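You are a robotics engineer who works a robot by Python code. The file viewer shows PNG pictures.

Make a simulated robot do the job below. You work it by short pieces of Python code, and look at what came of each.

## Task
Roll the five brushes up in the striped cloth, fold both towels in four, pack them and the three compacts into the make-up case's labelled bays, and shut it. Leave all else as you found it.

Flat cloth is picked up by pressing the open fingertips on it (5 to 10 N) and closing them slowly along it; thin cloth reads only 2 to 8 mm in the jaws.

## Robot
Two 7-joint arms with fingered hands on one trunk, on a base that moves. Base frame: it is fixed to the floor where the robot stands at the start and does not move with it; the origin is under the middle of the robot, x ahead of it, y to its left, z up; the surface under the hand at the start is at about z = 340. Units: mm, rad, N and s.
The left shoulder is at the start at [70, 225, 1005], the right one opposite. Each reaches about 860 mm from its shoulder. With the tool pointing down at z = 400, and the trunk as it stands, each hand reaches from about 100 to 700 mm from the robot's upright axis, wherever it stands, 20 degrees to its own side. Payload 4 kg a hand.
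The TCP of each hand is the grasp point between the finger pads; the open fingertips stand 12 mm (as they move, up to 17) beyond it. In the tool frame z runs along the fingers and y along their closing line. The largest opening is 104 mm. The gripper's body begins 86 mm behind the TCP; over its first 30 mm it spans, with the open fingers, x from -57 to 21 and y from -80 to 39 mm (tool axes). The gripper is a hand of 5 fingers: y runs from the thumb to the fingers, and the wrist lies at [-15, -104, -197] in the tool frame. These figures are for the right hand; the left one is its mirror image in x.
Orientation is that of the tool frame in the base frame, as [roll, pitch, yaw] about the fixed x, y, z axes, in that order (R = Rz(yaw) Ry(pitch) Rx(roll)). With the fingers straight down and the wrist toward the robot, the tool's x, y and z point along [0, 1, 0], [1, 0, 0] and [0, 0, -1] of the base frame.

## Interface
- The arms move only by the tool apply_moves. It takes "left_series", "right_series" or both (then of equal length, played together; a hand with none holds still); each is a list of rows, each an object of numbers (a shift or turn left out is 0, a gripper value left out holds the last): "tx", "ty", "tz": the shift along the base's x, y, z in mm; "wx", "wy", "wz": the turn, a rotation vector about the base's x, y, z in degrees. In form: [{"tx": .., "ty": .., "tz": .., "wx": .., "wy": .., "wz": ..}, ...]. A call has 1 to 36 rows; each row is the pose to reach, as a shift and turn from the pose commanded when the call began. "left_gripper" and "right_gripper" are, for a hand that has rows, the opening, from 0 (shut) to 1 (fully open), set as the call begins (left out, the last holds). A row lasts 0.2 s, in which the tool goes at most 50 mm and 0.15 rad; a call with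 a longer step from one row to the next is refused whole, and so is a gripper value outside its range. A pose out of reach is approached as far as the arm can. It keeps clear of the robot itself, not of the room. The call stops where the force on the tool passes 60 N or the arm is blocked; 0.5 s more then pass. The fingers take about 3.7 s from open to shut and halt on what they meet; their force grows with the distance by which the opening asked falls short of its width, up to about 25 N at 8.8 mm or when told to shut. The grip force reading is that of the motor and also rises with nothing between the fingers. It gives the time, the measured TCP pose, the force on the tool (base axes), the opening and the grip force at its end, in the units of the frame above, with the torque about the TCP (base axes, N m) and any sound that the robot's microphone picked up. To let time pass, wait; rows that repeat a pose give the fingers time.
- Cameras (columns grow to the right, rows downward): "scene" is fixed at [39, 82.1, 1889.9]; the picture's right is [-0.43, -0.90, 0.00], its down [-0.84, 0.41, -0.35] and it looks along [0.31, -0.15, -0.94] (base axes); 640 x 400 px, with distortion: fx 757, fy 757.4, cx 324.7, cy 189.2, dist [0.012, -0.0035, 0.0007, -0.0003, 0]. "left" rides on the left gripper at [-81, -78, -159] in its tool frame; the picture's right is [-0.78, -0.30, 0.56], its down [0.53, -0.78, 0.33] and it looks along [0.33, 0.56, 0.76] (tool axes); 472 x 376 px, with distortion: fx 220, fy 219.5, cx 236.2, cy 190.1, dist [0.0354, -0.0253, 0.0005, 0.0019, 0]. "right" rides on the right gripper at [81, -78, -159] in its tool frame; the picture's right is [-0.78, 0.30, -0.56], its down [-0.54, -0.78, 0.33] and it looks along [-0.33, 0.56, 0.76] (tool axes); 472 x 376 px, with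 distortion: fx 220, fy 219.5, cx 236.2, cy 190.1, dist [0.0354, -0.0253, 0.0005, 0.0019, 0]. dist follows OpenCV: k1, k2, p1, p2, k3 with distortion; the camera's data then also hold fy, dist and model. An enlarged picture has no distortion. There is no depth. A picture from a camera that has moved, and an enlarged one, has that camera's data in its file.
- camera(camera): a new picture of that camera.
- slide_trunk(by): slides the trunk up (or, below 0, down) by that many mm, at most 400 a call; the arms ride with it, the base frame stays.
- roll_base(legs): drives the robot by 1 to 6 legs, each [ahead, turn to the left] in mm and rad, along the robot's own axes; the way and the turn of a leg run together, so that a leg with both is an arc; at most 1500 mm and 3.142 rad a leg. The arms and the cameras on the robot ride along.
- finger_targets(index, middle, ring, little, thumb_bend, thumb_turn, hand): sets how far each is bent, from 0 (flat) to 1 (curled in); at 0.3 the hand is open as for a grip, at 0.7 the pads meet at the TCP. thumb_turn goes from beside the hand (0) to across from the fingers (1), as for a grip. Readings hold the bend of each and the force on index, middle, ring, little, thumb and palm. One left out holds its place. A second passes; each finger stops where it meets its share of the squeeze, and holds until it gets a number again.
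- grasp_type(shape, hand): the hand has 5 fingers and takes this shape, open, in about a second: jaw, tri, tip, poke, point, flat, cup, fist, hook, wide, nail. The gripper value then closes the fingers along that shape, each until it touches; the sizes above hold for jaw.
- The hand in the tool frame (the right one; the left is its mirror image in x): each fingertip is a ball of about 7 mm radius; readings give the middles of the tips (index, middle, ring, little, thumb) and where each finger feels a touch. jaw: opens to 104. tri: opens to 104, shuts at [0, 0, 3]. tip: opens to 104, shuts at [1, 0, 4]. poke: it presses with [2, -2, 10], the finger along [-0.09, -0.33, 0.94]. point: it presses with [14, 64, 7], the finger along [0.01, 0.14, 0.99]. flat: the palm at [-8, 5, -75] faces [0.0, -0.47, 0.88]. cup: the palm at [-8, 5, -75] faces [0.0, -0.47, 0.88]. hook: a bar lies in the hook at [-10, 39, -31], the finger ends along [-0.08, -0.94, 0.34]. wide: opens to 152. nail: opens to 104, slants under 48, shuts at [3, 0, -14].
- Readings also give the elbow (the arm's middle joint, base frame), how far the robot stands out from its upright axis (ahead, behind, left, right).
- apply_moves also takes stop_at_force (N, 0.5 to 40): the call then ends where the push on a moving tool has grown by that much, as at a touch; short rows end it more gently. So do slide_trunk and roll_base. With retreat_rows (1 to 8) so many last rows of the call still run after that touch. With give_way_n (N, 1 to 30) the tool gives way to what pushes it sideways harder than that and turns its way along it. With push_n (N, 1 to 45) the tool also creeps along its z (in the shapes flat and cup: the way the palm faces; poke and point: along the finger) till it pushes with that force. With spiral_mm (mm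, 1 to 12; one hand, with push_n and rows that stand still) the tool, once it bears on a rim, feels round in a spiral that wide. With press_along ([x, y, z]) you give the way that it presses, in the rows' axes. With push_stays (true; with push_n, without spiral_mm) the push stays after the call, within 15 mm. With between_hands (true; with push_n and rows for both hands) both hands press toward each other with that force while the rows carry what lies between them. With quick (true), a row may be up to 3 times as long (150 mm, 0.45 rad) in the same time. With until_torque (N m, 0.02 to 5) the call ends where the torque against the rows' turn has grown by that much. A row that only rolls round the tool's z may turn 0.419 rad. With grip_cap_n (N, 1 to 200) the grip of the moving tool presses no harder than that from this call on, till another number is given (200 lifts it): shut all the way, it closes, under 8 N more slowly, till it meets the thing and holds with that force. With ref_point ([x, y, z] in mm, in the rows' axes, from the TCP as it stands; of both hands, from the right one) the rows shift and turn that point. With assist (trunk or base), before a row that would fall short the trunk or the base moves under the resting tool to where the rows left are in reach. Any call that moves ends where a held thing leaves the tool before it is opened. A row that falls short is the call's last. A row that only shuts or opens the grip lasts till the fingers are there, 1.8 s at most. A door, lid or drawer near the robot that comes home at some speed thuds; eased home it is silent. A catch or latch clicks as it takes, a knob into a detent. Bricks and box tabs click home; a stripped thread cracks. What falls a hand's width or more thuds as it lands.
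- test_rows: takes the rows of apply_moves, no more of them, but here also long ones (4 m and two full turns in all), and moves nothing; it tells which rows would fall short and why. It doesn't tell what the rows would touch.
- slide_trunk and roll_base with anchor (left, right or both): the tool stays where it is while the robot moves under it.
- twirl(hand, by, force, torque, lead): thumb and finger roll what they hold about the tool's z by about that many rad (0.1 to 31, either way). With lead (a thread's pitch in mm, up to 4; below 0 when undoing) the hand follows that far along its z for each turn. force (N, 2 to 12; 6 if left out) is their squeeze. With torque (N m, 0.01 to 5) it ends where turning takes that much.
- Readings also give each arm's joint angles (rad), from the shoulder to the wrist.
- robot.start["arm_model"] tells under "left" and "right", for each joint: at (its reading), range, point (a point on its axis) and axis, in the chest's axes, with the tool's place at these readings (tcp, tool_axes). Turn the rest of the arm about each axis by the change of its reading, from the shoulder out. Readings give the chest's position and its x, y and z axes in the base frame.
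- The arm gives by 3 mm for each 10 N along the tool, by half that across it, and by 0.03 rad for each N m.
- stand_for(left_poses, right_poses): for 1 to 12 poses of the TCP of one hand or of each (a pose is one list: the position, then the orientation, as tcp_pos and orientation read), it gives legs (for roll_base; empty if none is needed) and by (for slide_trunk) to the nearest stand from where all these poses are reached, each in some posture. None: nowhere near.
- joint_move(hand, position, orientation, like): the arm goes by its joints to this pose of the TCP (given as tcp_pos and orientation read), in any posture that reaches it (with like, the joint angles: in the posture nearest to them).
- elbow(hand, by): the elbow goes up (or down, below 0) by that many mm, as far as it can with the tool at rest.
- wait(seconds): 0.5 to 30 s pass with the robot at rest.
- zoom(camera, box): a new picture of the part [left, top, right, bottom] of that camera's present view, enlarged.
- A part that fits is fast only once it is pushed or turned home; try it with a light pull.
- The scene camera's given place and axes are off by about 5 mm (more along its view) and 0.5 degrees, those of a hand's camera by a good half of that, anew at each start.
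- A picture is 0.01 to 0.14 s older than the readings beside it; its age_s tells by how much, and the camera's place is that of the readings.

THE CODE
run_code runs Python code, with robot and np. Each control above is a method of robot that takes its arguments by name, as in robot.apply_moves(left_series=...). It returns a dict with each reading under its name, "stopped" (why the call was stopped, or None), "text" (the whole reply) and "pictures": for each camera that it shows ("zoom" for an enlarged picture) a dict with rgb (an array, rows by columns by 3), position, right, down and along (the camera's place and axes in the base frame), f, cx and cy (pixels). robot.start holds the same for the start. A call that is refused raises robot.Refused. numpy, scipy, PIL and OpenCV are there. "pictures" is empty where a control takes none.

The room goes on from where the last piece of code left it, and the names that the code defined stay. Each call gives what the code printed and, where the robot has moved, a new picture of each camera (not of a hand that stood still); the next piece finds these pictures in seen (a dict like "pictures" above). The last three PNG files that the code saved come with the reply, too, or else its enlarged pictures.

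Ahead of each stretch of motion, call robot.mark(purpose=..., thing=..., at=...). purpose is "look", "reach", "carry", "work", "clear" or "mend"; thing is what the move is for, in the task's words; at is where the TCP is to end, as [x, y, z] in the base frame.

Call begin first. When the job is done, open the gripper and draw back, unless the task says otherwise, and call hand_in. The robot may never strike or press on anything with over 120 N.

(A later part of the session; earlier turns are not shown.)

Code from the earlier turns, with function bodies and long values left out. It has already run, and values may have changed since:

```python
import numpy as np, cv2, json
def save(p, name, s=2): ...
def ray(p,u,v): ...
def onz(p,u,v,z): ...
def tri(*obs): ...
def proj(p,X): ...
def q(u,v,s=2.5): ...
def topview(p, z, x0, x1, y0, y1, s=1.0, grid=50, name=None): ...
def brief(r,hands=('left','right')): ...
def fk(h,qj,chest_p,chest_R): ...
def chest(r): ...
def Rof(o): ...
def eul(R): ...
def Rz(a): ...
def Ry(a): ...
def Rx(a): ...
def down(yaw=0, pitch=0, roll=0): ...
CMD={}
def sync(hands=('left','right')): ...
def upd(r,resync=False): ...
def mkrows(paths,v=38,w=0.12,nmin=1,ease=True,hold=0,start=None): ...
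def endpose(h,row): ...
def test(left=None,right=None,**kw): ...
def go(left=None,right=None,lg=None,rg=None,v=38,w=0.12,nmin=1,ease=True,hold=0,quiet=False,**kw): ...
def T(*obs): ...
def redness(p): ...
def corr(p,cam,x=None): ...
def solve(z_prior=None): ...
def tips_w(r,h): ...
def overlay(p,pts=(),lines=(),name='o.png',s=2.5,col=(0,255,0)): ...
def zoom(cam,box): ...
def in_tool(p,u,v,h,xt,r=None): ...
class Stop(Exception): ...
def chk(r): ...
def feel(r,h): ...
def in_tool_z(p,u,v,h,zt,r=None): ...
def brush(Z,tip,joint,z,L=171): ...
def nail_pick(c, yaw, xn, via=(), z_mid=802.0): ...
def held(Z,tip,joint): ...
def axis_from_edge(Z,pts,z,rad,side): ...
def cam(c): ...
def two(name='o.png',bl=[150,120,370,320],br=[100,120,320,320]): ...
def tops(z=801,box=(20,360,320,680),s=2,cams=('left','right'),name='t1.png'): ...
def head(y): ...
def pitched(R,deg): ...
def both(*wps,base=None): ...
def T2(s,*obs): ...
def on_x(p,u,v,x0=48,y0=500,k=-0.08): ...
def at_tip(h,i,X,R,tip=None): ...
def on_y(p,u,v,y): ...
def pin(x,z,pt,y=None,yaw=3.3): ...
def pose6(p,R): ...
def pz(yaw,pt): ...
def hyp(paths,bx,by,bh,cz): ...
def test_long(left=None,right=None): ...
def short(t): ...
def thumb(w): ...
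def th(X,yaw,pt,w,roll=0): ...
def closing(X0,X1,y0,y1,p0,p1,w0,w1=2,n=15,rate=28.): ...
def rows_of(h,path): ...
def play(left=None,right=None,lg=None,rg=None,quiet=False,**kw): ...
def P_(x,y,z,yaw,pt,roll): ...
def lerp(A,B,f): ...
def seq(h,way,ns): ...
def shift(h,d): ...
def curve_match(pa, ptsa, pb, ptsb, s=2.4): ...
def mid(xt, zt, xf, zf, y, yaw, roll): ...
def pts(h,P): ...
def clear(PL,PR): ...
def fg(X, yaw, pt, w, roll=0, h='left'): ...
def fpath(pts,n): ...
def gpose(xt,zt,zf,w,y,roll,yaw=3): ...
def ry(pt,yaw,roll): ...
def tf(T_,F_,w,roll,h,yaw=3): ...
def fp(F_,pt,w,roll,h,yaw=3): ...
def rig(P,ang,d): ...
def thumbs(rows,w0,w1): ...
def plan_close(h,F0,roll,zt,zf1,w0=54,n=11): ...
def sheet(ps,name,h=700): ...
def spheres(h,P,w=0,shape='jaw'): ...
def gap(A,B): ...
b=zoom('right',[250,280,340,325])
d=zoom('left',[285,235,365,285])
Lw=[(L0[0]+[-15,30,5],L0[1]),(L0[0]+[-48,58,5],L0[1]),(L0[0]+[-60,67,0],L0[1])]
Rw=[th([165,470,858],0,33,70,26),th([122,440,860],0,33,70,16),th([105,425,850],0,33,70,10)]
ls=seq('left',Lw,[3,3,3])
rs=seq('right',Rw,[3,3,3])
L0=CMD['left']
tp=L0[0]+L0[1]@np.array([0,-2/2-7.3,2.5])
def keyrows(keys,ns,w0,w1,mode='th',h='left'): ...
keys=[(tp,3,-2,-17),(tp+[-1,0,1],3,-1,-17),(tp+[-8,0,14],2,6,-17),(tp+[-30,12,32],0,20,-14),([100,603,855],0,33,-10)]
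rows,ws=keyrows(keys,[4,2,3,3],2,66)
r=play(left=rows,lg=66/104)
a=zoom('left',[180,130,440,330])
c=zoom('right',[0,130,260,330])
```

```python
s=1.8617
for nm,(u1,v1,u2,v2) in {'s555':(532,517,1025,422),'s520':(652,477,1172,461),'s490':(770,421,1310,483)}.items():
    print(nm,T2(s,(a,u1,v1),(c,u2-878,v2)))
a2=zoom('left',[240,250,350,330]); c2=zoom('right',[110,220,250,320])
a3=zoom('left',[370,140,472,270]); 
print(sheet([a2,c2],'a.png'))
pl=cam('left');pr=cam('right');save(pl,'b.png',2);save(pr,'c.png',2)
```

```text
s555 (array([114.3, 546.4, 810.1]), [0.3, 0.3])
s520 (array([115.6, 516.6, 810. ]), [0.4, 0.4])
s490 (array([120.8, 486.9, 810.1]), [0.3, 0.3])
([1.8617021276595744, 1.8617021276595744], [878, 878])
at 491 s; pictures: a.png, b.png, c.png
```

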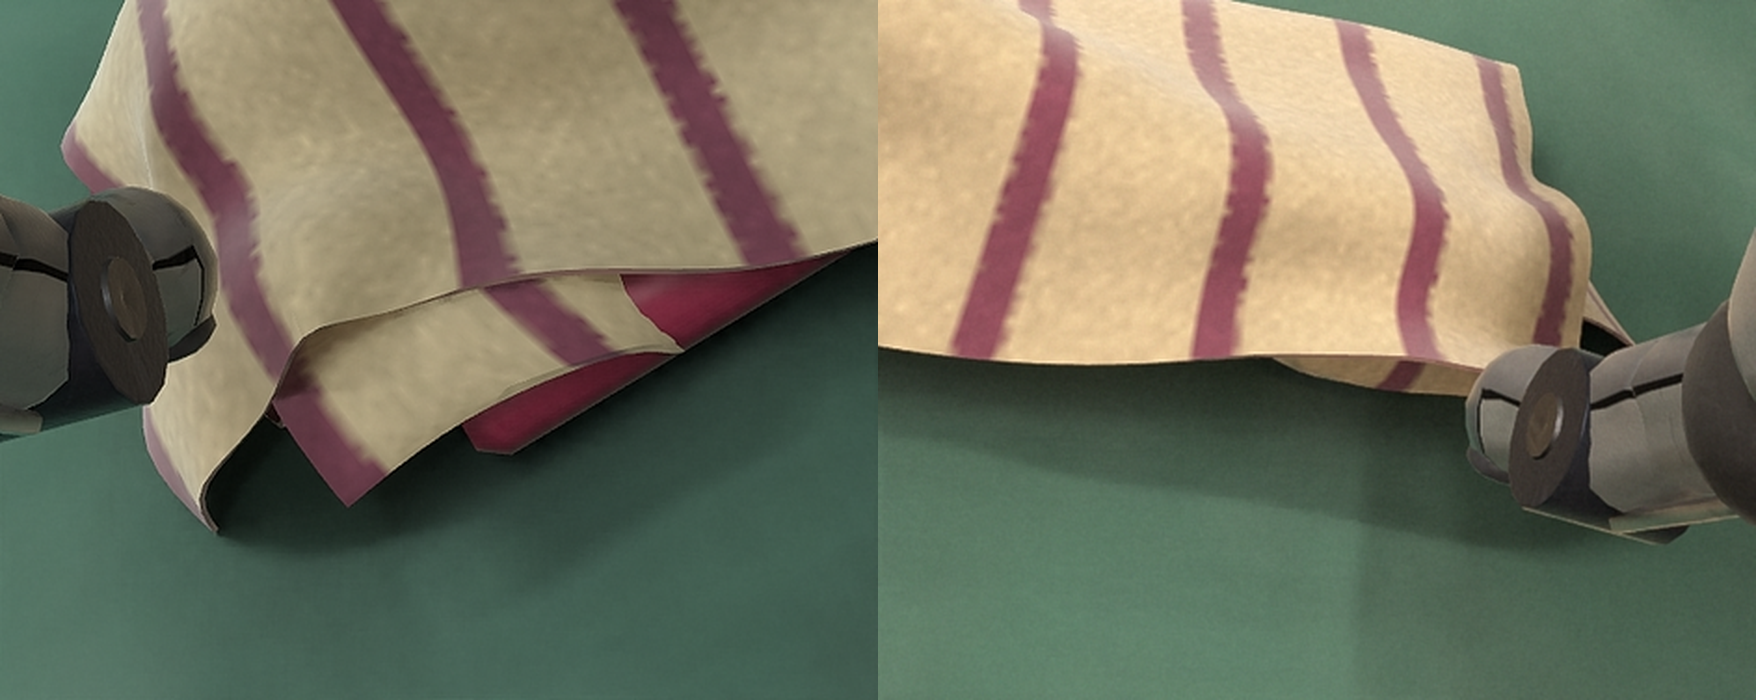

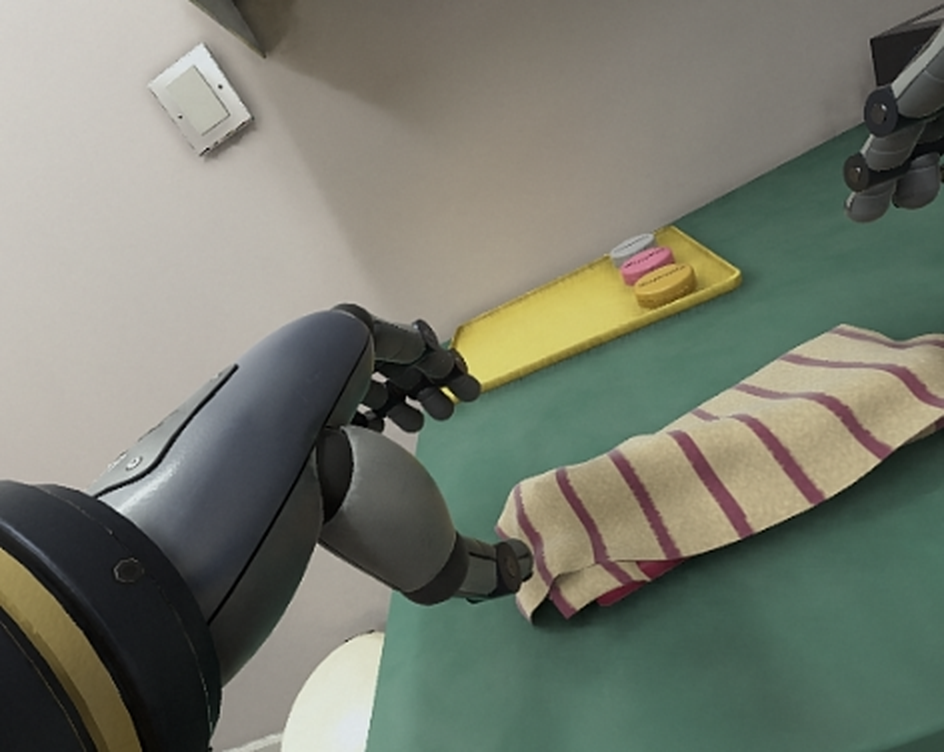

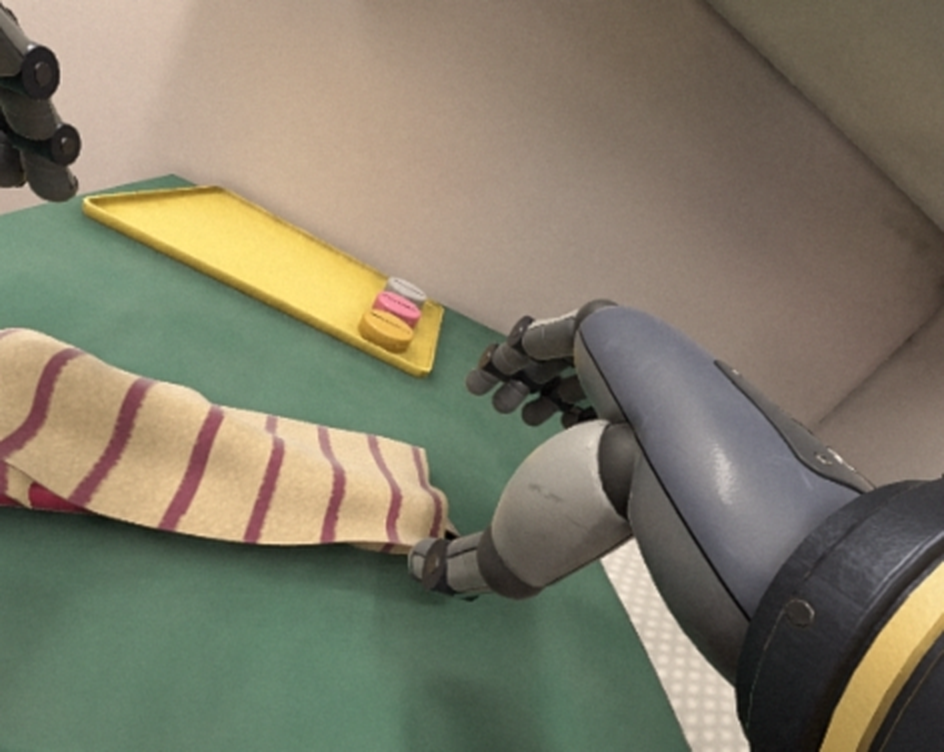

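```python
a_prev=a2
WL=[th([84,603,832],0,40,62,-11),th([80,603,813],0,44,56,-12)]
WR=[th([100,432,835],0,40,66,14),th([98,440,820],0,44,62,17)]
ls=seq('left',WL,[2,2]); rs=seq('right',WR,[2,2])
print([round(gap(spheres('left',A,60),spheres('right',B,66))) for A,B in zip(ls,rs)], [round((spheres('left',A,60)[:,2]-spheres('left',A,60)[:,3]).min()) for A in ls]); print(test_long(ls,rs))
robot.mark(purpose='mend',thing='striped cloth',at=[float(v) for v in ls[-1][0]])
r=play(left=ls,right=rs,lg=56/104,rg=62/104)
a=zoom('left',[215,200,345,310]); c=zoom('right',[0,170,260,310])
print(sheet([a,c],'a.png'))
print(tips_w(r,'left')[4],tips_w(r,'right')[4])
```

```text
[11, 11, 10, 8] [838, 826, 815, 805]
every row is in reach
t 492.7 stopped: None | base [-340.9, 217.2, 0.292] chest [-343.3, 216.9, 1229.3]
  left pos [103.5, 608.7, 839.3] ori [2.376, 0.209, 1.571] F [2.9, -3.8, 0.9] w 55.0 gf 0.1 elbow [-413.0, 640.0, 967.0]
  right pos [123.7, 431.5, 847.6] ori [2.374, -0.297, 1.573] F [0.4, -1.7, 1.6] w 62.3 gf 0.0 elbow [24.0, 131.0, 1026.0]
([1.8617021276595744, 1.8617021276595744], [878, 878])
[ 79.8 603.1 813.1] [ 97.1 440.  820.1]
at 493 s; pictures: scene, right, left, a.png
```

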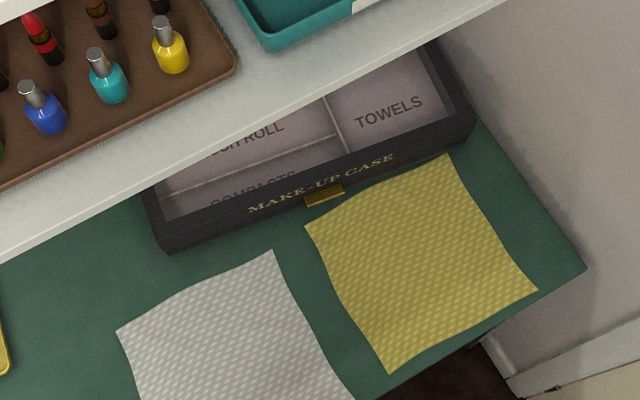

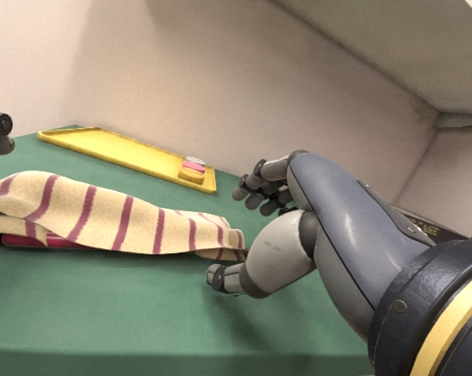

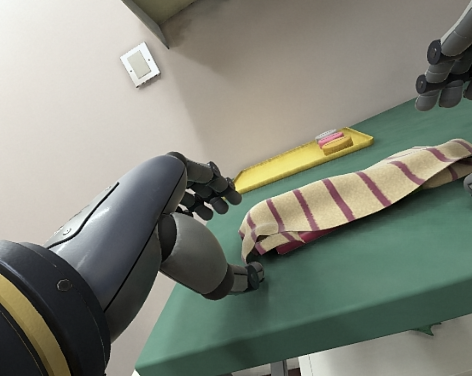

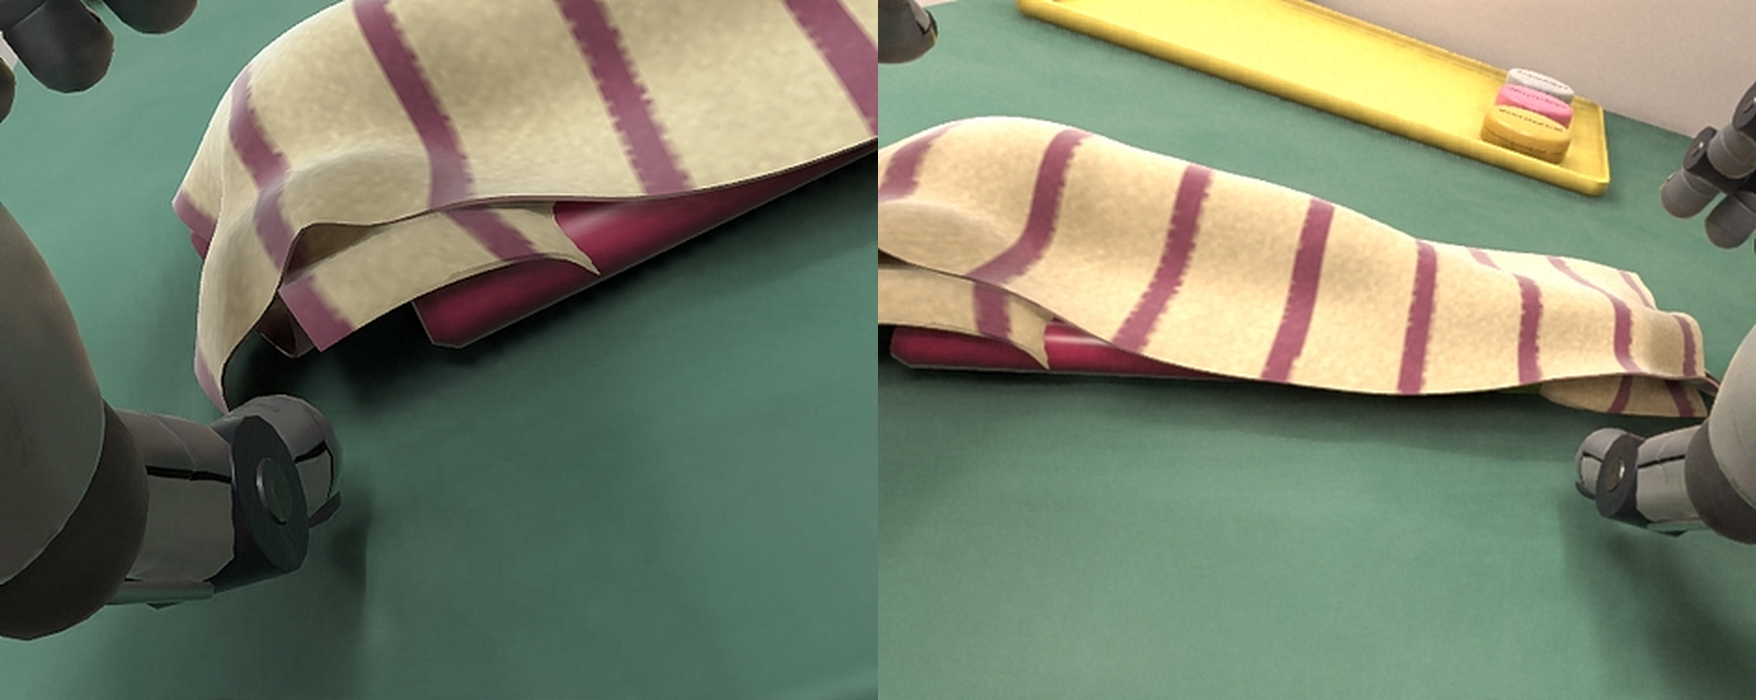

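```python
for nm,(u1,v1,u2,v2) in {'inner corner':(350,505,322,350),'wave peak':(315,328,300,230),'tail tip':(218,533,228,415),'edge kink':(207,487,222,372),'edge@stripe1':(283,385,283,270),'pink end':(490,450,440,345),'edge@stripe2':(490,282,450,200),'edge@stripe3':(772,262,667,193),'inner hook':(683,350,598,273)}.items():
    print(nm,T2(s,(a_prev,u1,v1),(a,u2,v2)))
for nm,(u1,v1,u2,v2) in {'R s490':(977,358,1283,381),'R s455':(1216,357,1411,392),'R s425':(1425,360,1530,383),'R s400':(1555,345,1626,372)}.items():
    pass
c2p=c2
for nm,(u1,v1,u2,v2) in {'s490':(977,358,1411,392),'s455':(1216,357,1530,383),'s425':(1425,360,1628,373),'s400':(1550,345,1692,376)}.items():
    print(nm,T2(s,(c2p,u1-878,v1),(c,u2-878,v2)))
```

```text
inner corner (array([ 97. , 595.4, 815. ]), [0.2, 0.2])
wave peak (array([109.3, 593.6, 826.5]), [0.7, 0.7])
tail tip (array([105.8, 615.6, 803.6]), [0.3, 0.3])
edge kink (array([107.1, 613.9, 809.9]), [0.2, 0.2])
edge@stripe1 (array([106.8, 598.5, 822.7]), [0.1, 0.1])
pink end (array([105.8, 582.3, 804.7]), [0.1, 0.1])
edge@stripe2 (array([112. , 573.9, 822.3]), [0.3, 0.3])
edge@stripe3 (array([111.3, 546.4, 813.6]), [0.2, 0.2])
inner hook (array([110.4, 558.9, 805.6]), [0.1, 0.1])
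s490 (array([120.3, 486.7, 811.4]), [0.2, 0.2])
s455 (array([128.2, 458. , 815.9]), [0.2, 0.2])
s425 (array([134.4, 430.5, 821.7]), [1.2, 1.2])
s400 (array([150.7, 406.5, 816.1]), [0.0, 0.0])
at 493 s; pictures: none, as the robot has not moved
```

```python
WL=[th([94,606.5,808],0,44,56,-12),th([117,606,807.8],0,44,56,-12)]
WR=[th([106,458,809],15,44,60,15),th([131,466,807.6],16,44,60,15)]
ls=seq('left',WL,[3,4]); rs=seq('right',WR,[3,4])
print([round(gap(spheres('left',A,56),spheres('right',B,60))) for A,B in zip(ls,rs)], [round((spheres('right',A,60)[:,2]-spheres('right',A,60)[:,3]).min()) for A in rs]); print(test_long(ls,rs))
robot.mark(purpose='mend',thing='striped cloth',at=[float(v) for v in ls[-1][0]])
r=play(left=ls,right=rs)
a=zoom('left',[195,210,345,330]); c=zoom('right',[120,200,280,330])
print(sheet([a,c],'a.png'))
print(tips_w(r,'left')[4],tips_w(r,'right')[4])
```

```text
[11, 17, 23, 21, 20, 19, 17] [810, 806, 802, 802, 801, 801, 801]
every row is in reach
t 494.5 stopped: None | base [-340.9, 217.2, 0.292] chest [-343.9, 216.7, 1229.7]
  left pos [140.5, 611.1, 834.7] ori [2.377, 0.209, 1.571] F [1.9, -5.4, 0.2] w 55.0 gf 0.1 elbow [-375.0, 643.0, 962.0]
  right pos [155.7, 466.0, 836.4] ori [2.381, -0.263, 1.853] F [-2.9, -3.0, 5.0] w 61.6 gf 0.0 elbow [37.0, 102.0, 1029.0]
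([1.8617021276595744, 1.8617021276595744], [878, 878])
[116.7 605.5 808.5] [129.4 465.5 809.4]
at 495 s; pictures: scene, right, left, a.png
```

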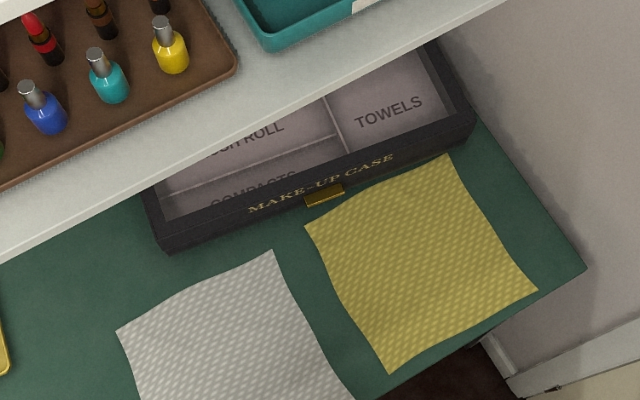

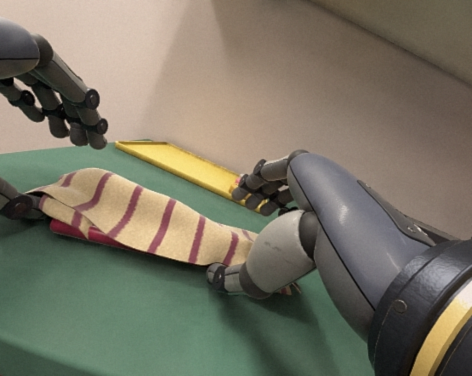

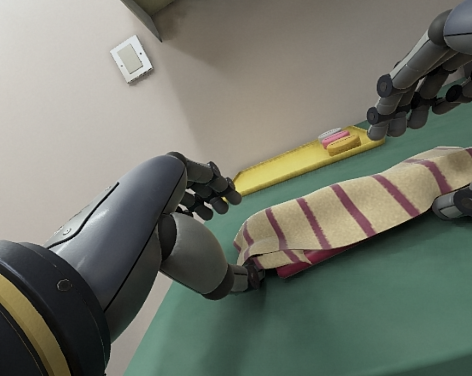

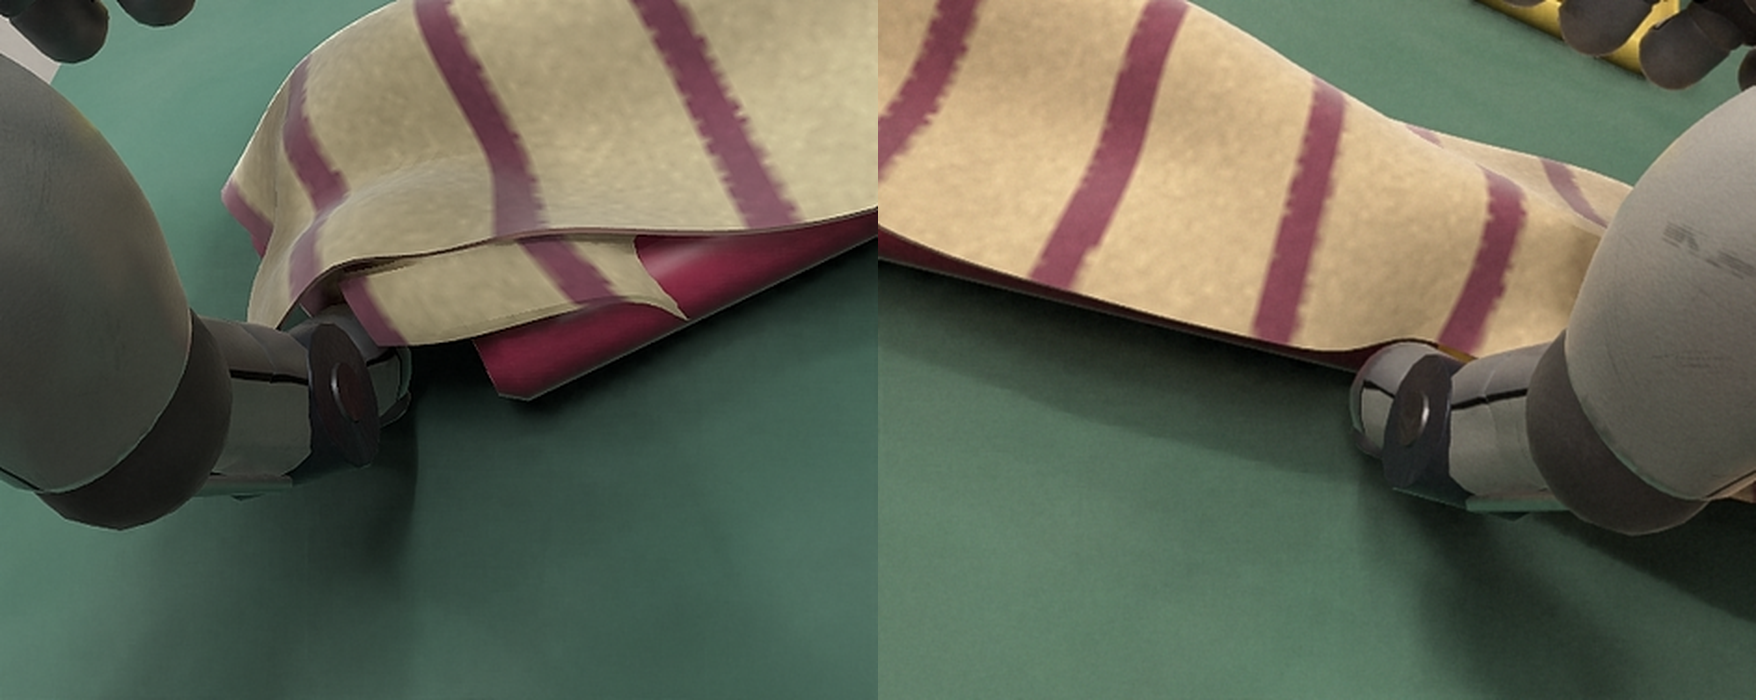

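```python
WL=[th([120,610,818],0,44,56,-12),th([124,611,838],0,44,56,-12)]
WR=[th([136,467,816],16,44,60,15),th([146,469,833],16,44,60,15)]
ls=seq('left',WL,[2,3]); rs=seq('right',WR,[2,3])
r=play(left=ls,right=rs)
a=zoom('left',[195,210,345,330]); c=zoom('right',[120,200,280,330])
print(sheet([a,c],'a.png'))
print(tips_w(r,'left')[4],tips_w(r,'right')[4])
```

```text
t 495.9 stopped: None | base [-340.9, 217.2, 0.292] chest [-343.0, 216.9, 1229.9]
  left pos [148.3, 616.4, 863.8] ori [2.377, 0.209, 1.571] F [3.1, -4.1, -1.3] w 55.0 gf 0.2 elbow [-370.0, 662.0, 976.0]
  right pos [171.8, 468.8, 859.6] ori [2.38, -0.263, 1.852] F [-2.0, -0.8, -0.4] w 62.7 gf 0.1 elbow [48.9, 101.0, 1043.0]
([1.8617021276595744, 1.8617021276595744], [878, 878])
[124.5 610.8 837.6] [144.  469.6 831.4]
at 496 s; pictures: scene, right, left, a.png
```

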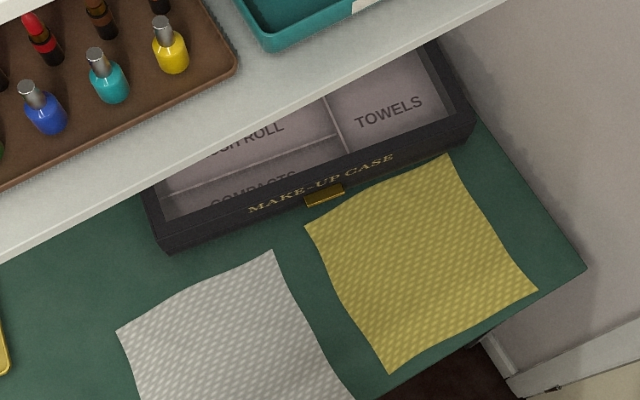

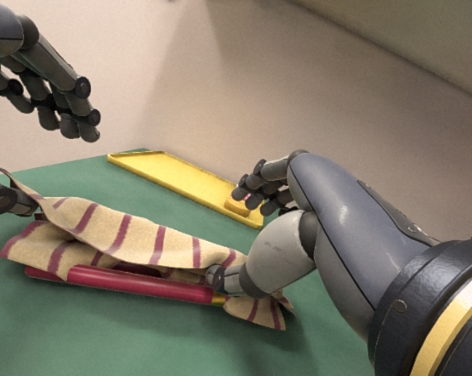

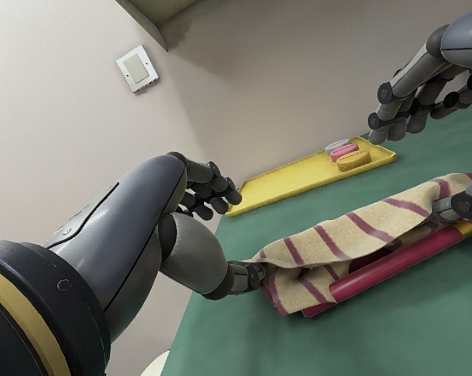

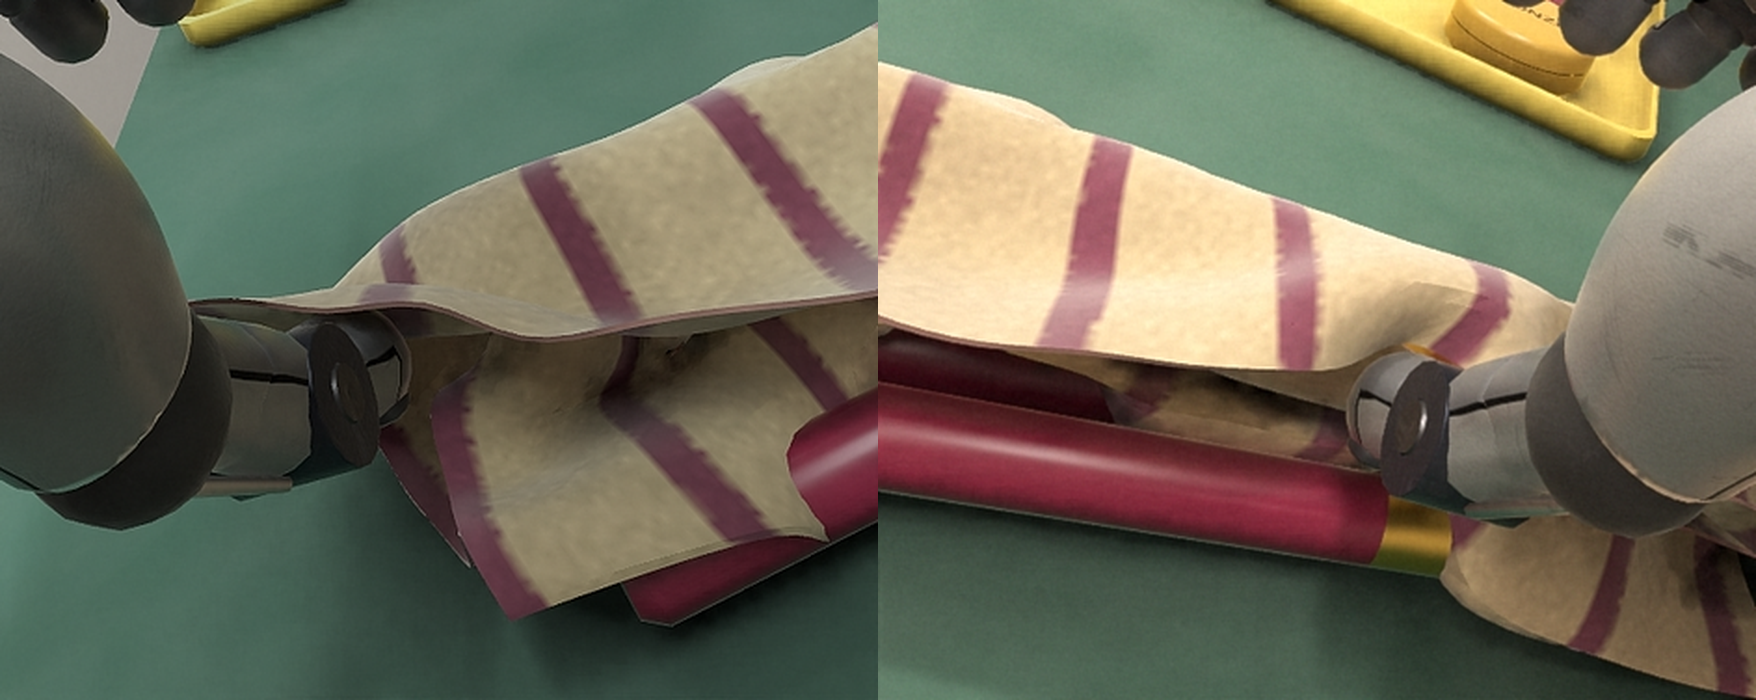

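```python
rl,wl=keyrows([([124,611,838],0,44,-12),([127,611,845],0,44,-12),([127,611,846],0,44,-12)],[6,6],55,1)
rr,wr=keyrows([([146,469,833],16,44,15),([152,470.5,841],16,44,15),([153,471,843],16,44,15)],[6,6],62,1)
print([round(gap(spheres('left',A,u),spheres('right',B,v))) for A,B,u,v in zip(rl,rr,wl,wr)])
r=play(left=rl,right=rr,lg=0,rg=0,grip_cap_n=16)
a=zoom('left',[160,160,360,320]); c=zoom('right',[110,160,310,320])
print(sheet([a,c],'a.png'))
feel(r,'left');feel(r,'right')
```

```text
[20, 19, 19, 18, 18, 18, 17, 17, 16, 16, 15, 15]
t 498.9 stopped: None | base [-340.9, 217.2, 0.292] chest [-343.1, 217.0, 1229.9]
  left pos [131.1, 612.4, 853.3] ori [2.377, 0.209, 1.571] F [2.9, -4.2, 1.2] w 0.0 gf 15.8 elbow [-386.9, 652.0, 971.0]
  right pos [156.8, 470.2, 850.3] ori [2.378, -0.262, 1.853] F [3.0, 0.6, 5.4] w 0.0 gf 16.2 elbow [41.0, 104.0, 1034.0]
([1.8617021276595744, 1.8617021276595744], [878, 878])
  forces [0.0, 0.0, 0.0, 0.1, 0.0, 0.0] touch None w 0.0 gf 15.8
  forces [0.0, 0.1, 0.1, 0.0, 0.0, 0.0] touch None w 0.0 gf 16.2
at 499 s; pictures: scene, right, left, a.png
```

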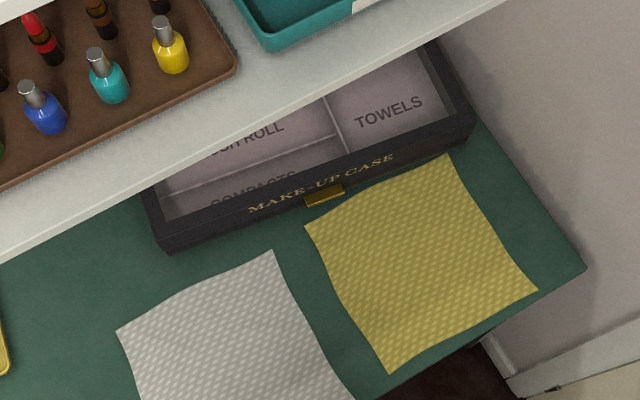

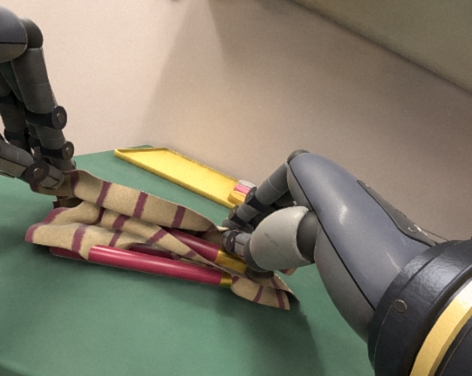

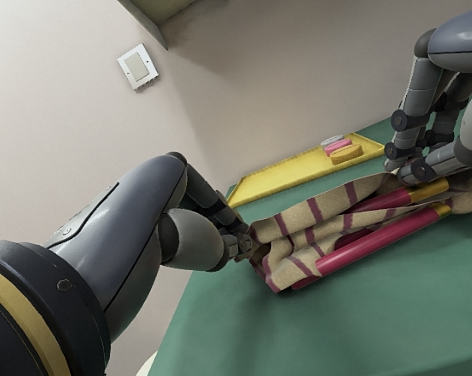

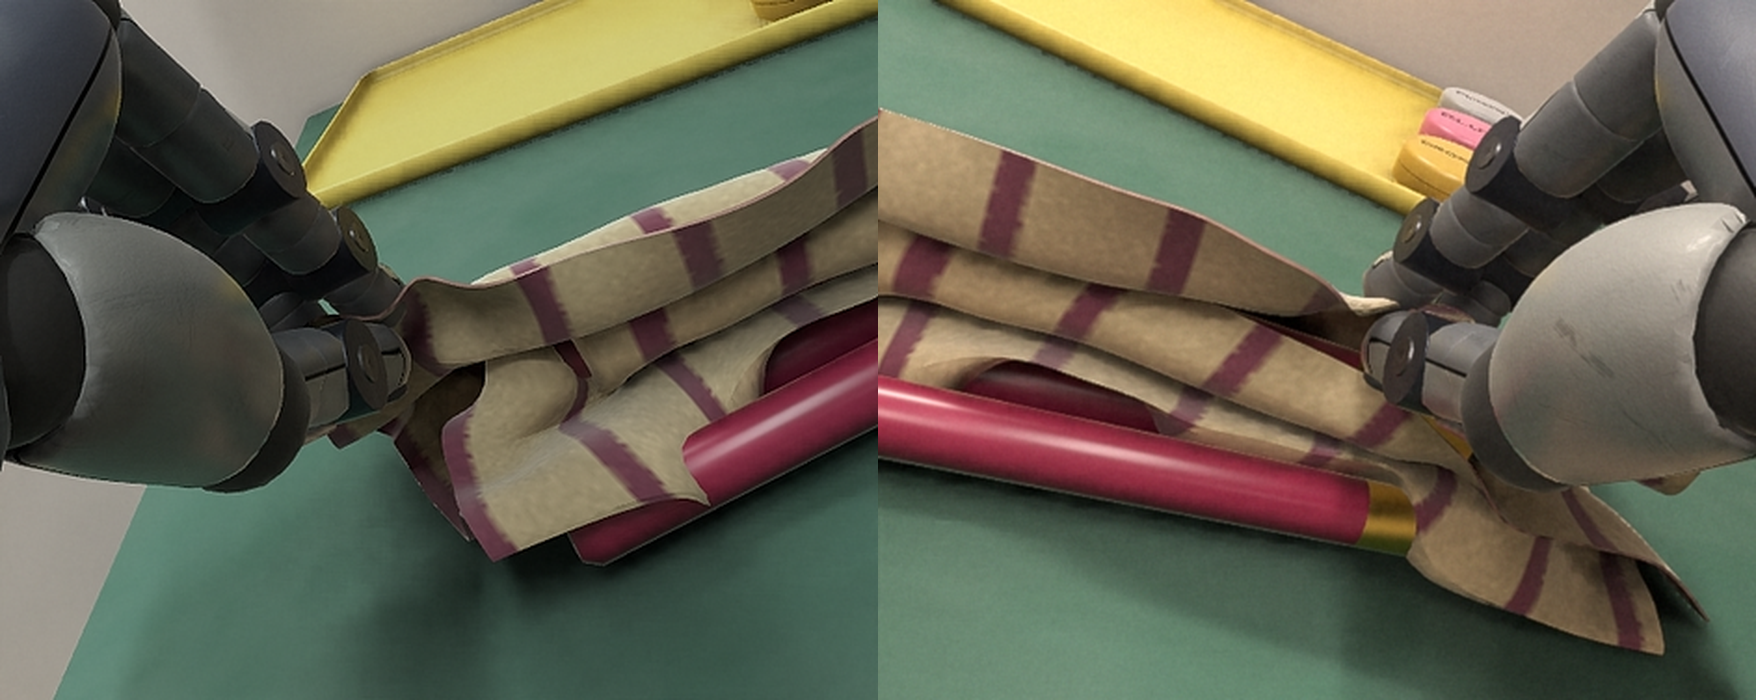

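```python
WL=[P_(140,612,875,2,36,-12),P_(170,613,888,4,22,-12),P_(205,615,886,6,8,-12)]
WR=[P_(165,470,872,14,36,14),P_(195,472,885,13,22,13),P_(228,475,883,12,8,12)]
ls=seq('left',WL,[3,3,3]); rs=seq('right',WR,[3,3,3])
print([round(gap(spheres('left',A,0),spheres('right',B,0))) for A,B in zip(ls,rs)]); print(test_long(ls,rs))
```

```text
[13, 11, 9, 10, 10, 9, 9, 8, 7]
every row is in reach
at 502 s; pictures: scene
```

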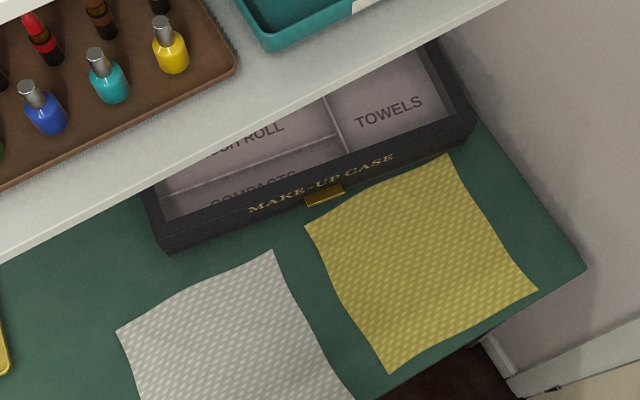

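```python
WL=[P_(140,612,875,2,36,-13),P_(170,613,888,4,22,-14),P_(205,615,886,6,8,-14)]
WR=[P_(165,470,872,14,36,15),P_(195,472,885,13,22,15),P_(228,475,883,12,8,15)]
ls=seq('left',WL,[3,3,3]); rs=seq('right',WR,[3,3,3])
robot.mark(purpose='mend',thing='striped cloth',at=[205,545,886])
r=play(left=ls,right=rs)
a=zoom('left',[160,140,440,360]); c=zoom('right',[30,140,310,360])
print(sheet([a,c],'a.png'))
tops(812,(70,260,370,650),3)
```

```text
t 504.1 stopped: None | base [-340.9, 217.2, 0.292] chest [-342.5, 216.9, 1229.0]
  left pos [205.7, 614.6, 885.3] ori [3.001, 0.244, 1.673] F [1.4, -3.2, 1.1] w 0.0 gf 15.7 elbow [-228.0, 737.0, 1104.0]
  right pos [228.6, 475.0, 882.5] ori [3.002, -0.261, 1.778] F [-0.6, 0.1, 0.4] w 0.0 gf 16.7 elbow [87.0, 82.0, 1103.0]
([1.8617021276595744, 1.8617021276595744], [878, 878])
at 505 s; pictures: scene, right, left, a.png, t1.png
```

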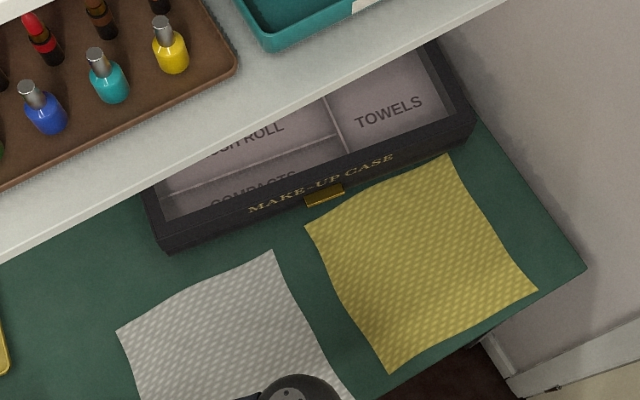

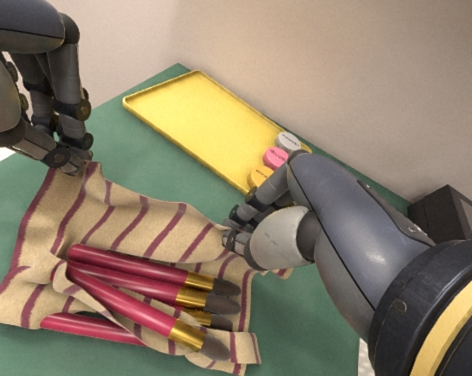

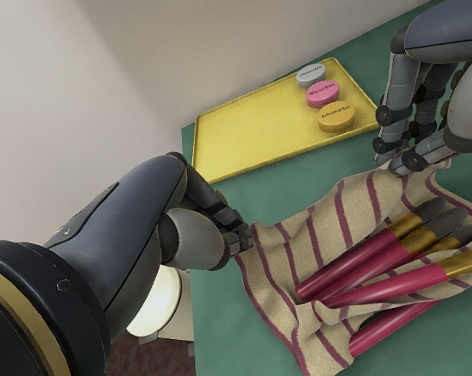

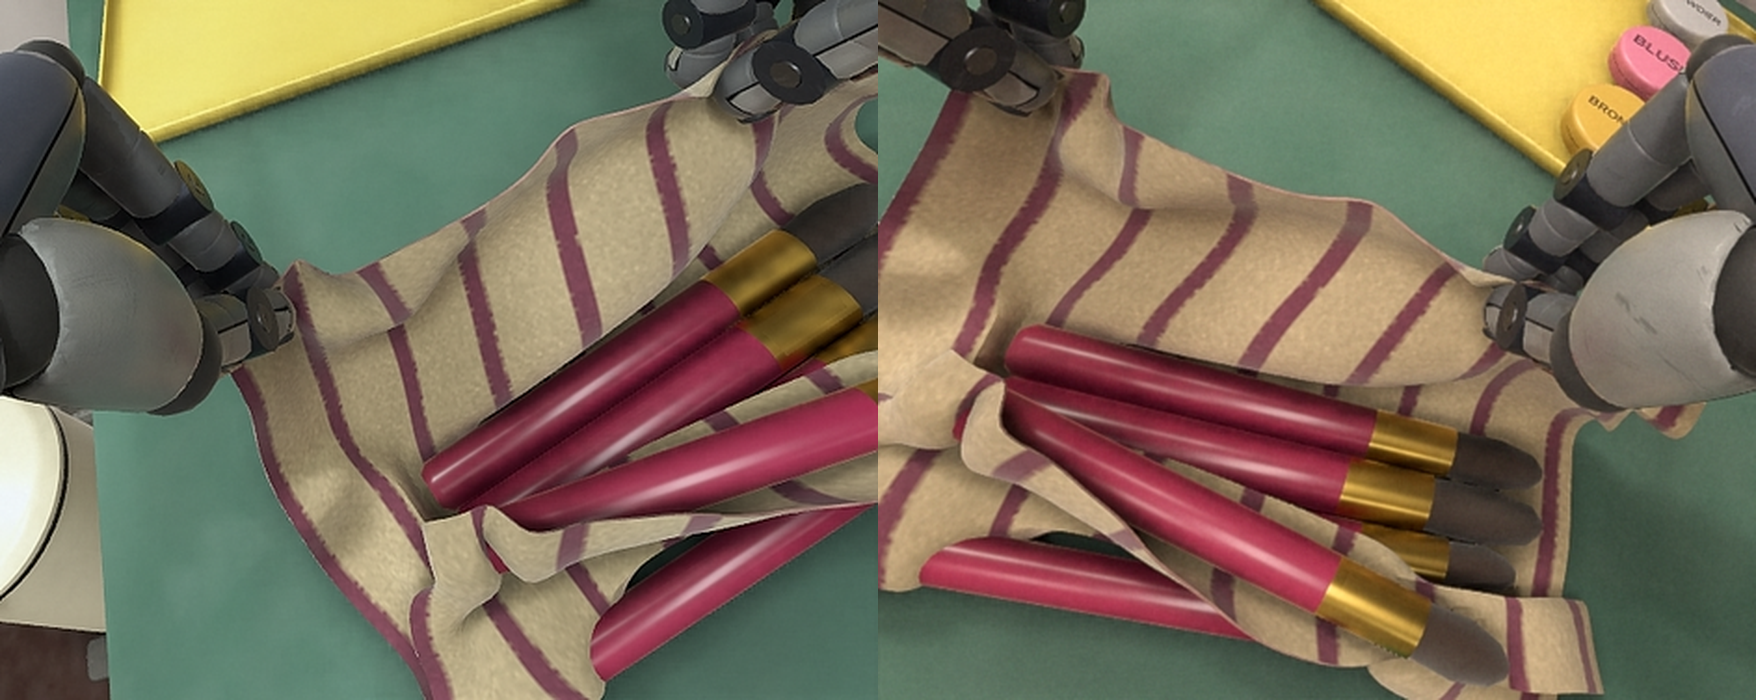

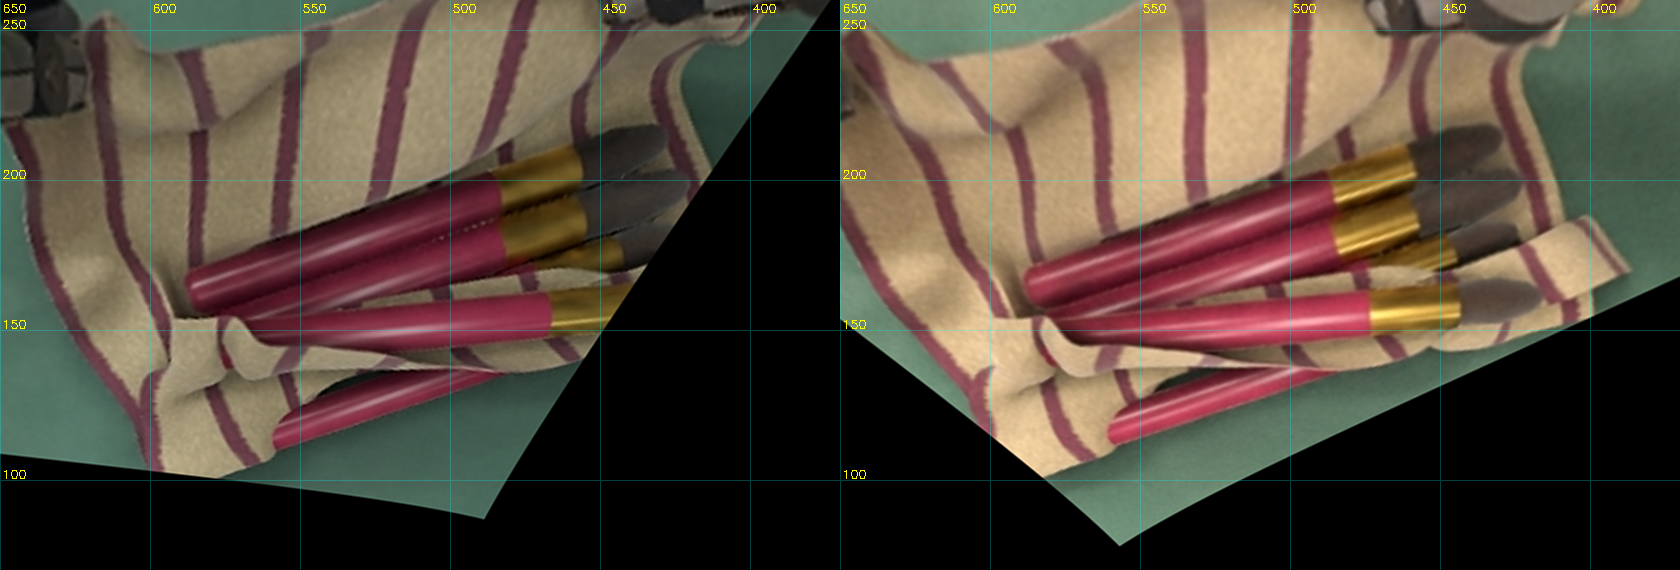

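```python
WL=[P_(240,630,872,9,0,-13),P_(268,643,845,12,-4,-12)]
WR=[P_(266,484,870,13,0,13),P_(297,493,843,14,-4,12)]
ls=seq('left',WL,[3,3]); rs=seq('right',WR,[3,3])
print([round(gap(spheres('left',A,0),spheres('right',B,0))) for A,B in zip(ls,rs)]); print(test_long(ls,rs))
robot.mark(purpose='mend',thing='striped cloth',at=[282,568,845])
r=play(left=ls,right=rs)
tops(806,(70,330,370,690),2.6)
```

```text
[21, 20, 20, 19, 18, 17]
every row is in reach
t 509.3 stopped: None | base [-340.9, 217.2, 0.292] chest [-343.4, 216.8, 1229.1]
  left pos [267.4, 642.5, 844.8] ori [-3.068, 0.211, 1.783] F [2.1, -3.3, 1.3] w 0.0 gf 16.3 elbow [-137.0, 680.0, 1101.0]
  right pos [296.7, 493.8, 843.0] ori [-3.074, -0.214, 1.813] F [-1.5, -1.8, -0.9] w 0.0 gf 15.7 elbow [65.0, 158.0, 1113.0]
at 510 s; pictures: scene, right, left, t1.png
```

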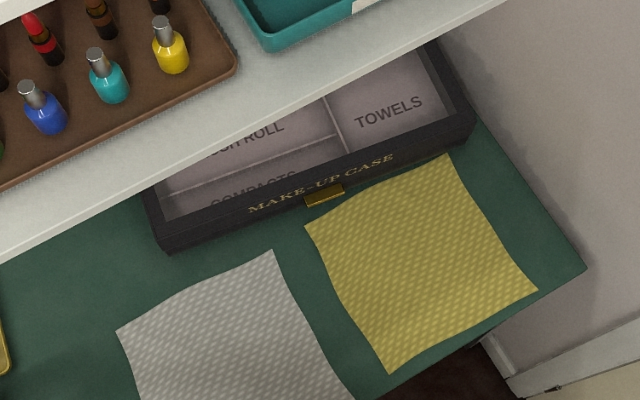

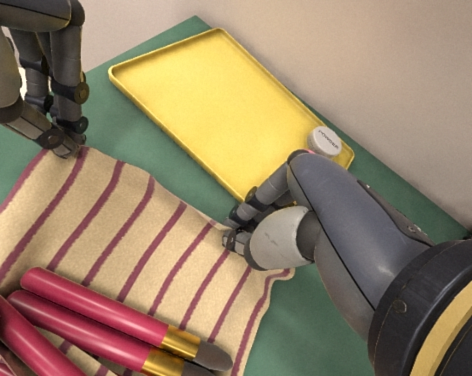

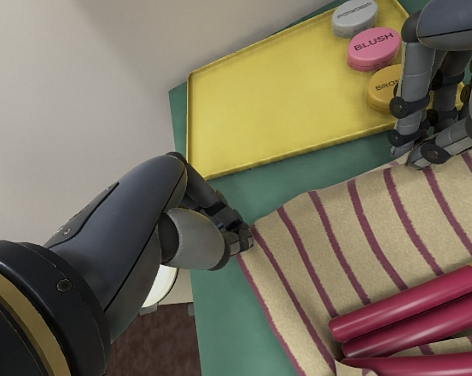

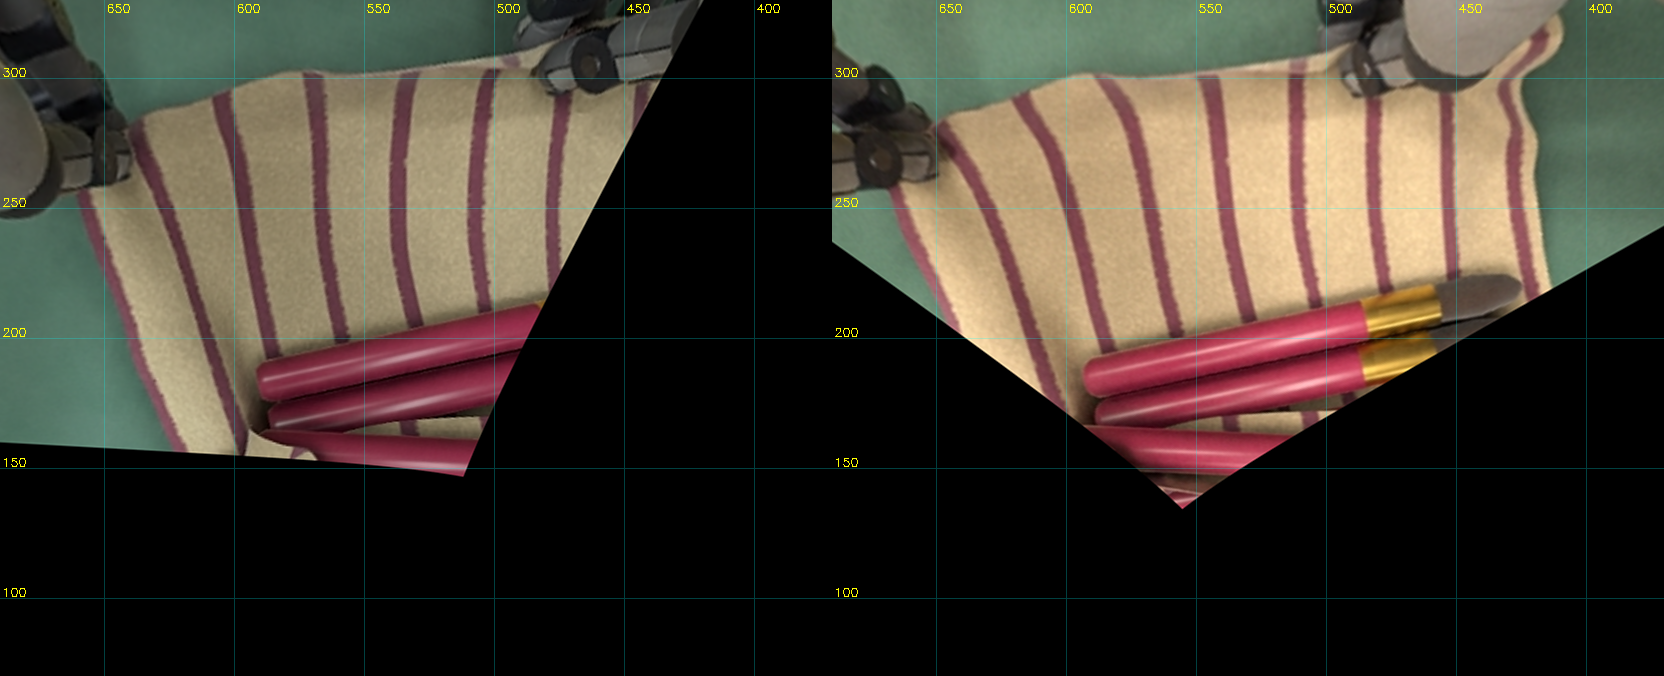

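```python
R0=CMD['right']
rs=[R0]+seq('right',[P_(296,493,848,14,-2,12),P_(270,490,885,14,5,9),P_(200,485,895,14,12,5),P_(140,485,885,14,15,2)],[2,2,3,3])
print([round(gap(spheres('left',CMD['left'],0),spheres('right',B,30))) for B in rs]); print(test_long(None,rs))
robot.mark(purpose='mend',thing='pink brush',at=[140,485,885])
r=play(right=rs,rg=40/104)
c=zoom('right',[0,150,300,376])
save(c,'a.png',3)
tops(810,(60,330,370,690),2.6)
```

```text
[17, 17, 17, 21, 33, 52, 66, 66, 71, 80, 91]
every row is in reach
t 515.7 stopped: None | base [-340.9, 217.2, 0.292] chest [-343.1, 217.1, 1228.5]
  right pos [139.8, 484.7, 884.8] ori [2.88, -0.04, 1.817] F [0.4, 0.2, 1.2] w 39.4 gf 0.1 elbow [76.0, 133.0, 1113.0]
at 517 s; pictures: scene, right, a.png, t1.png
```

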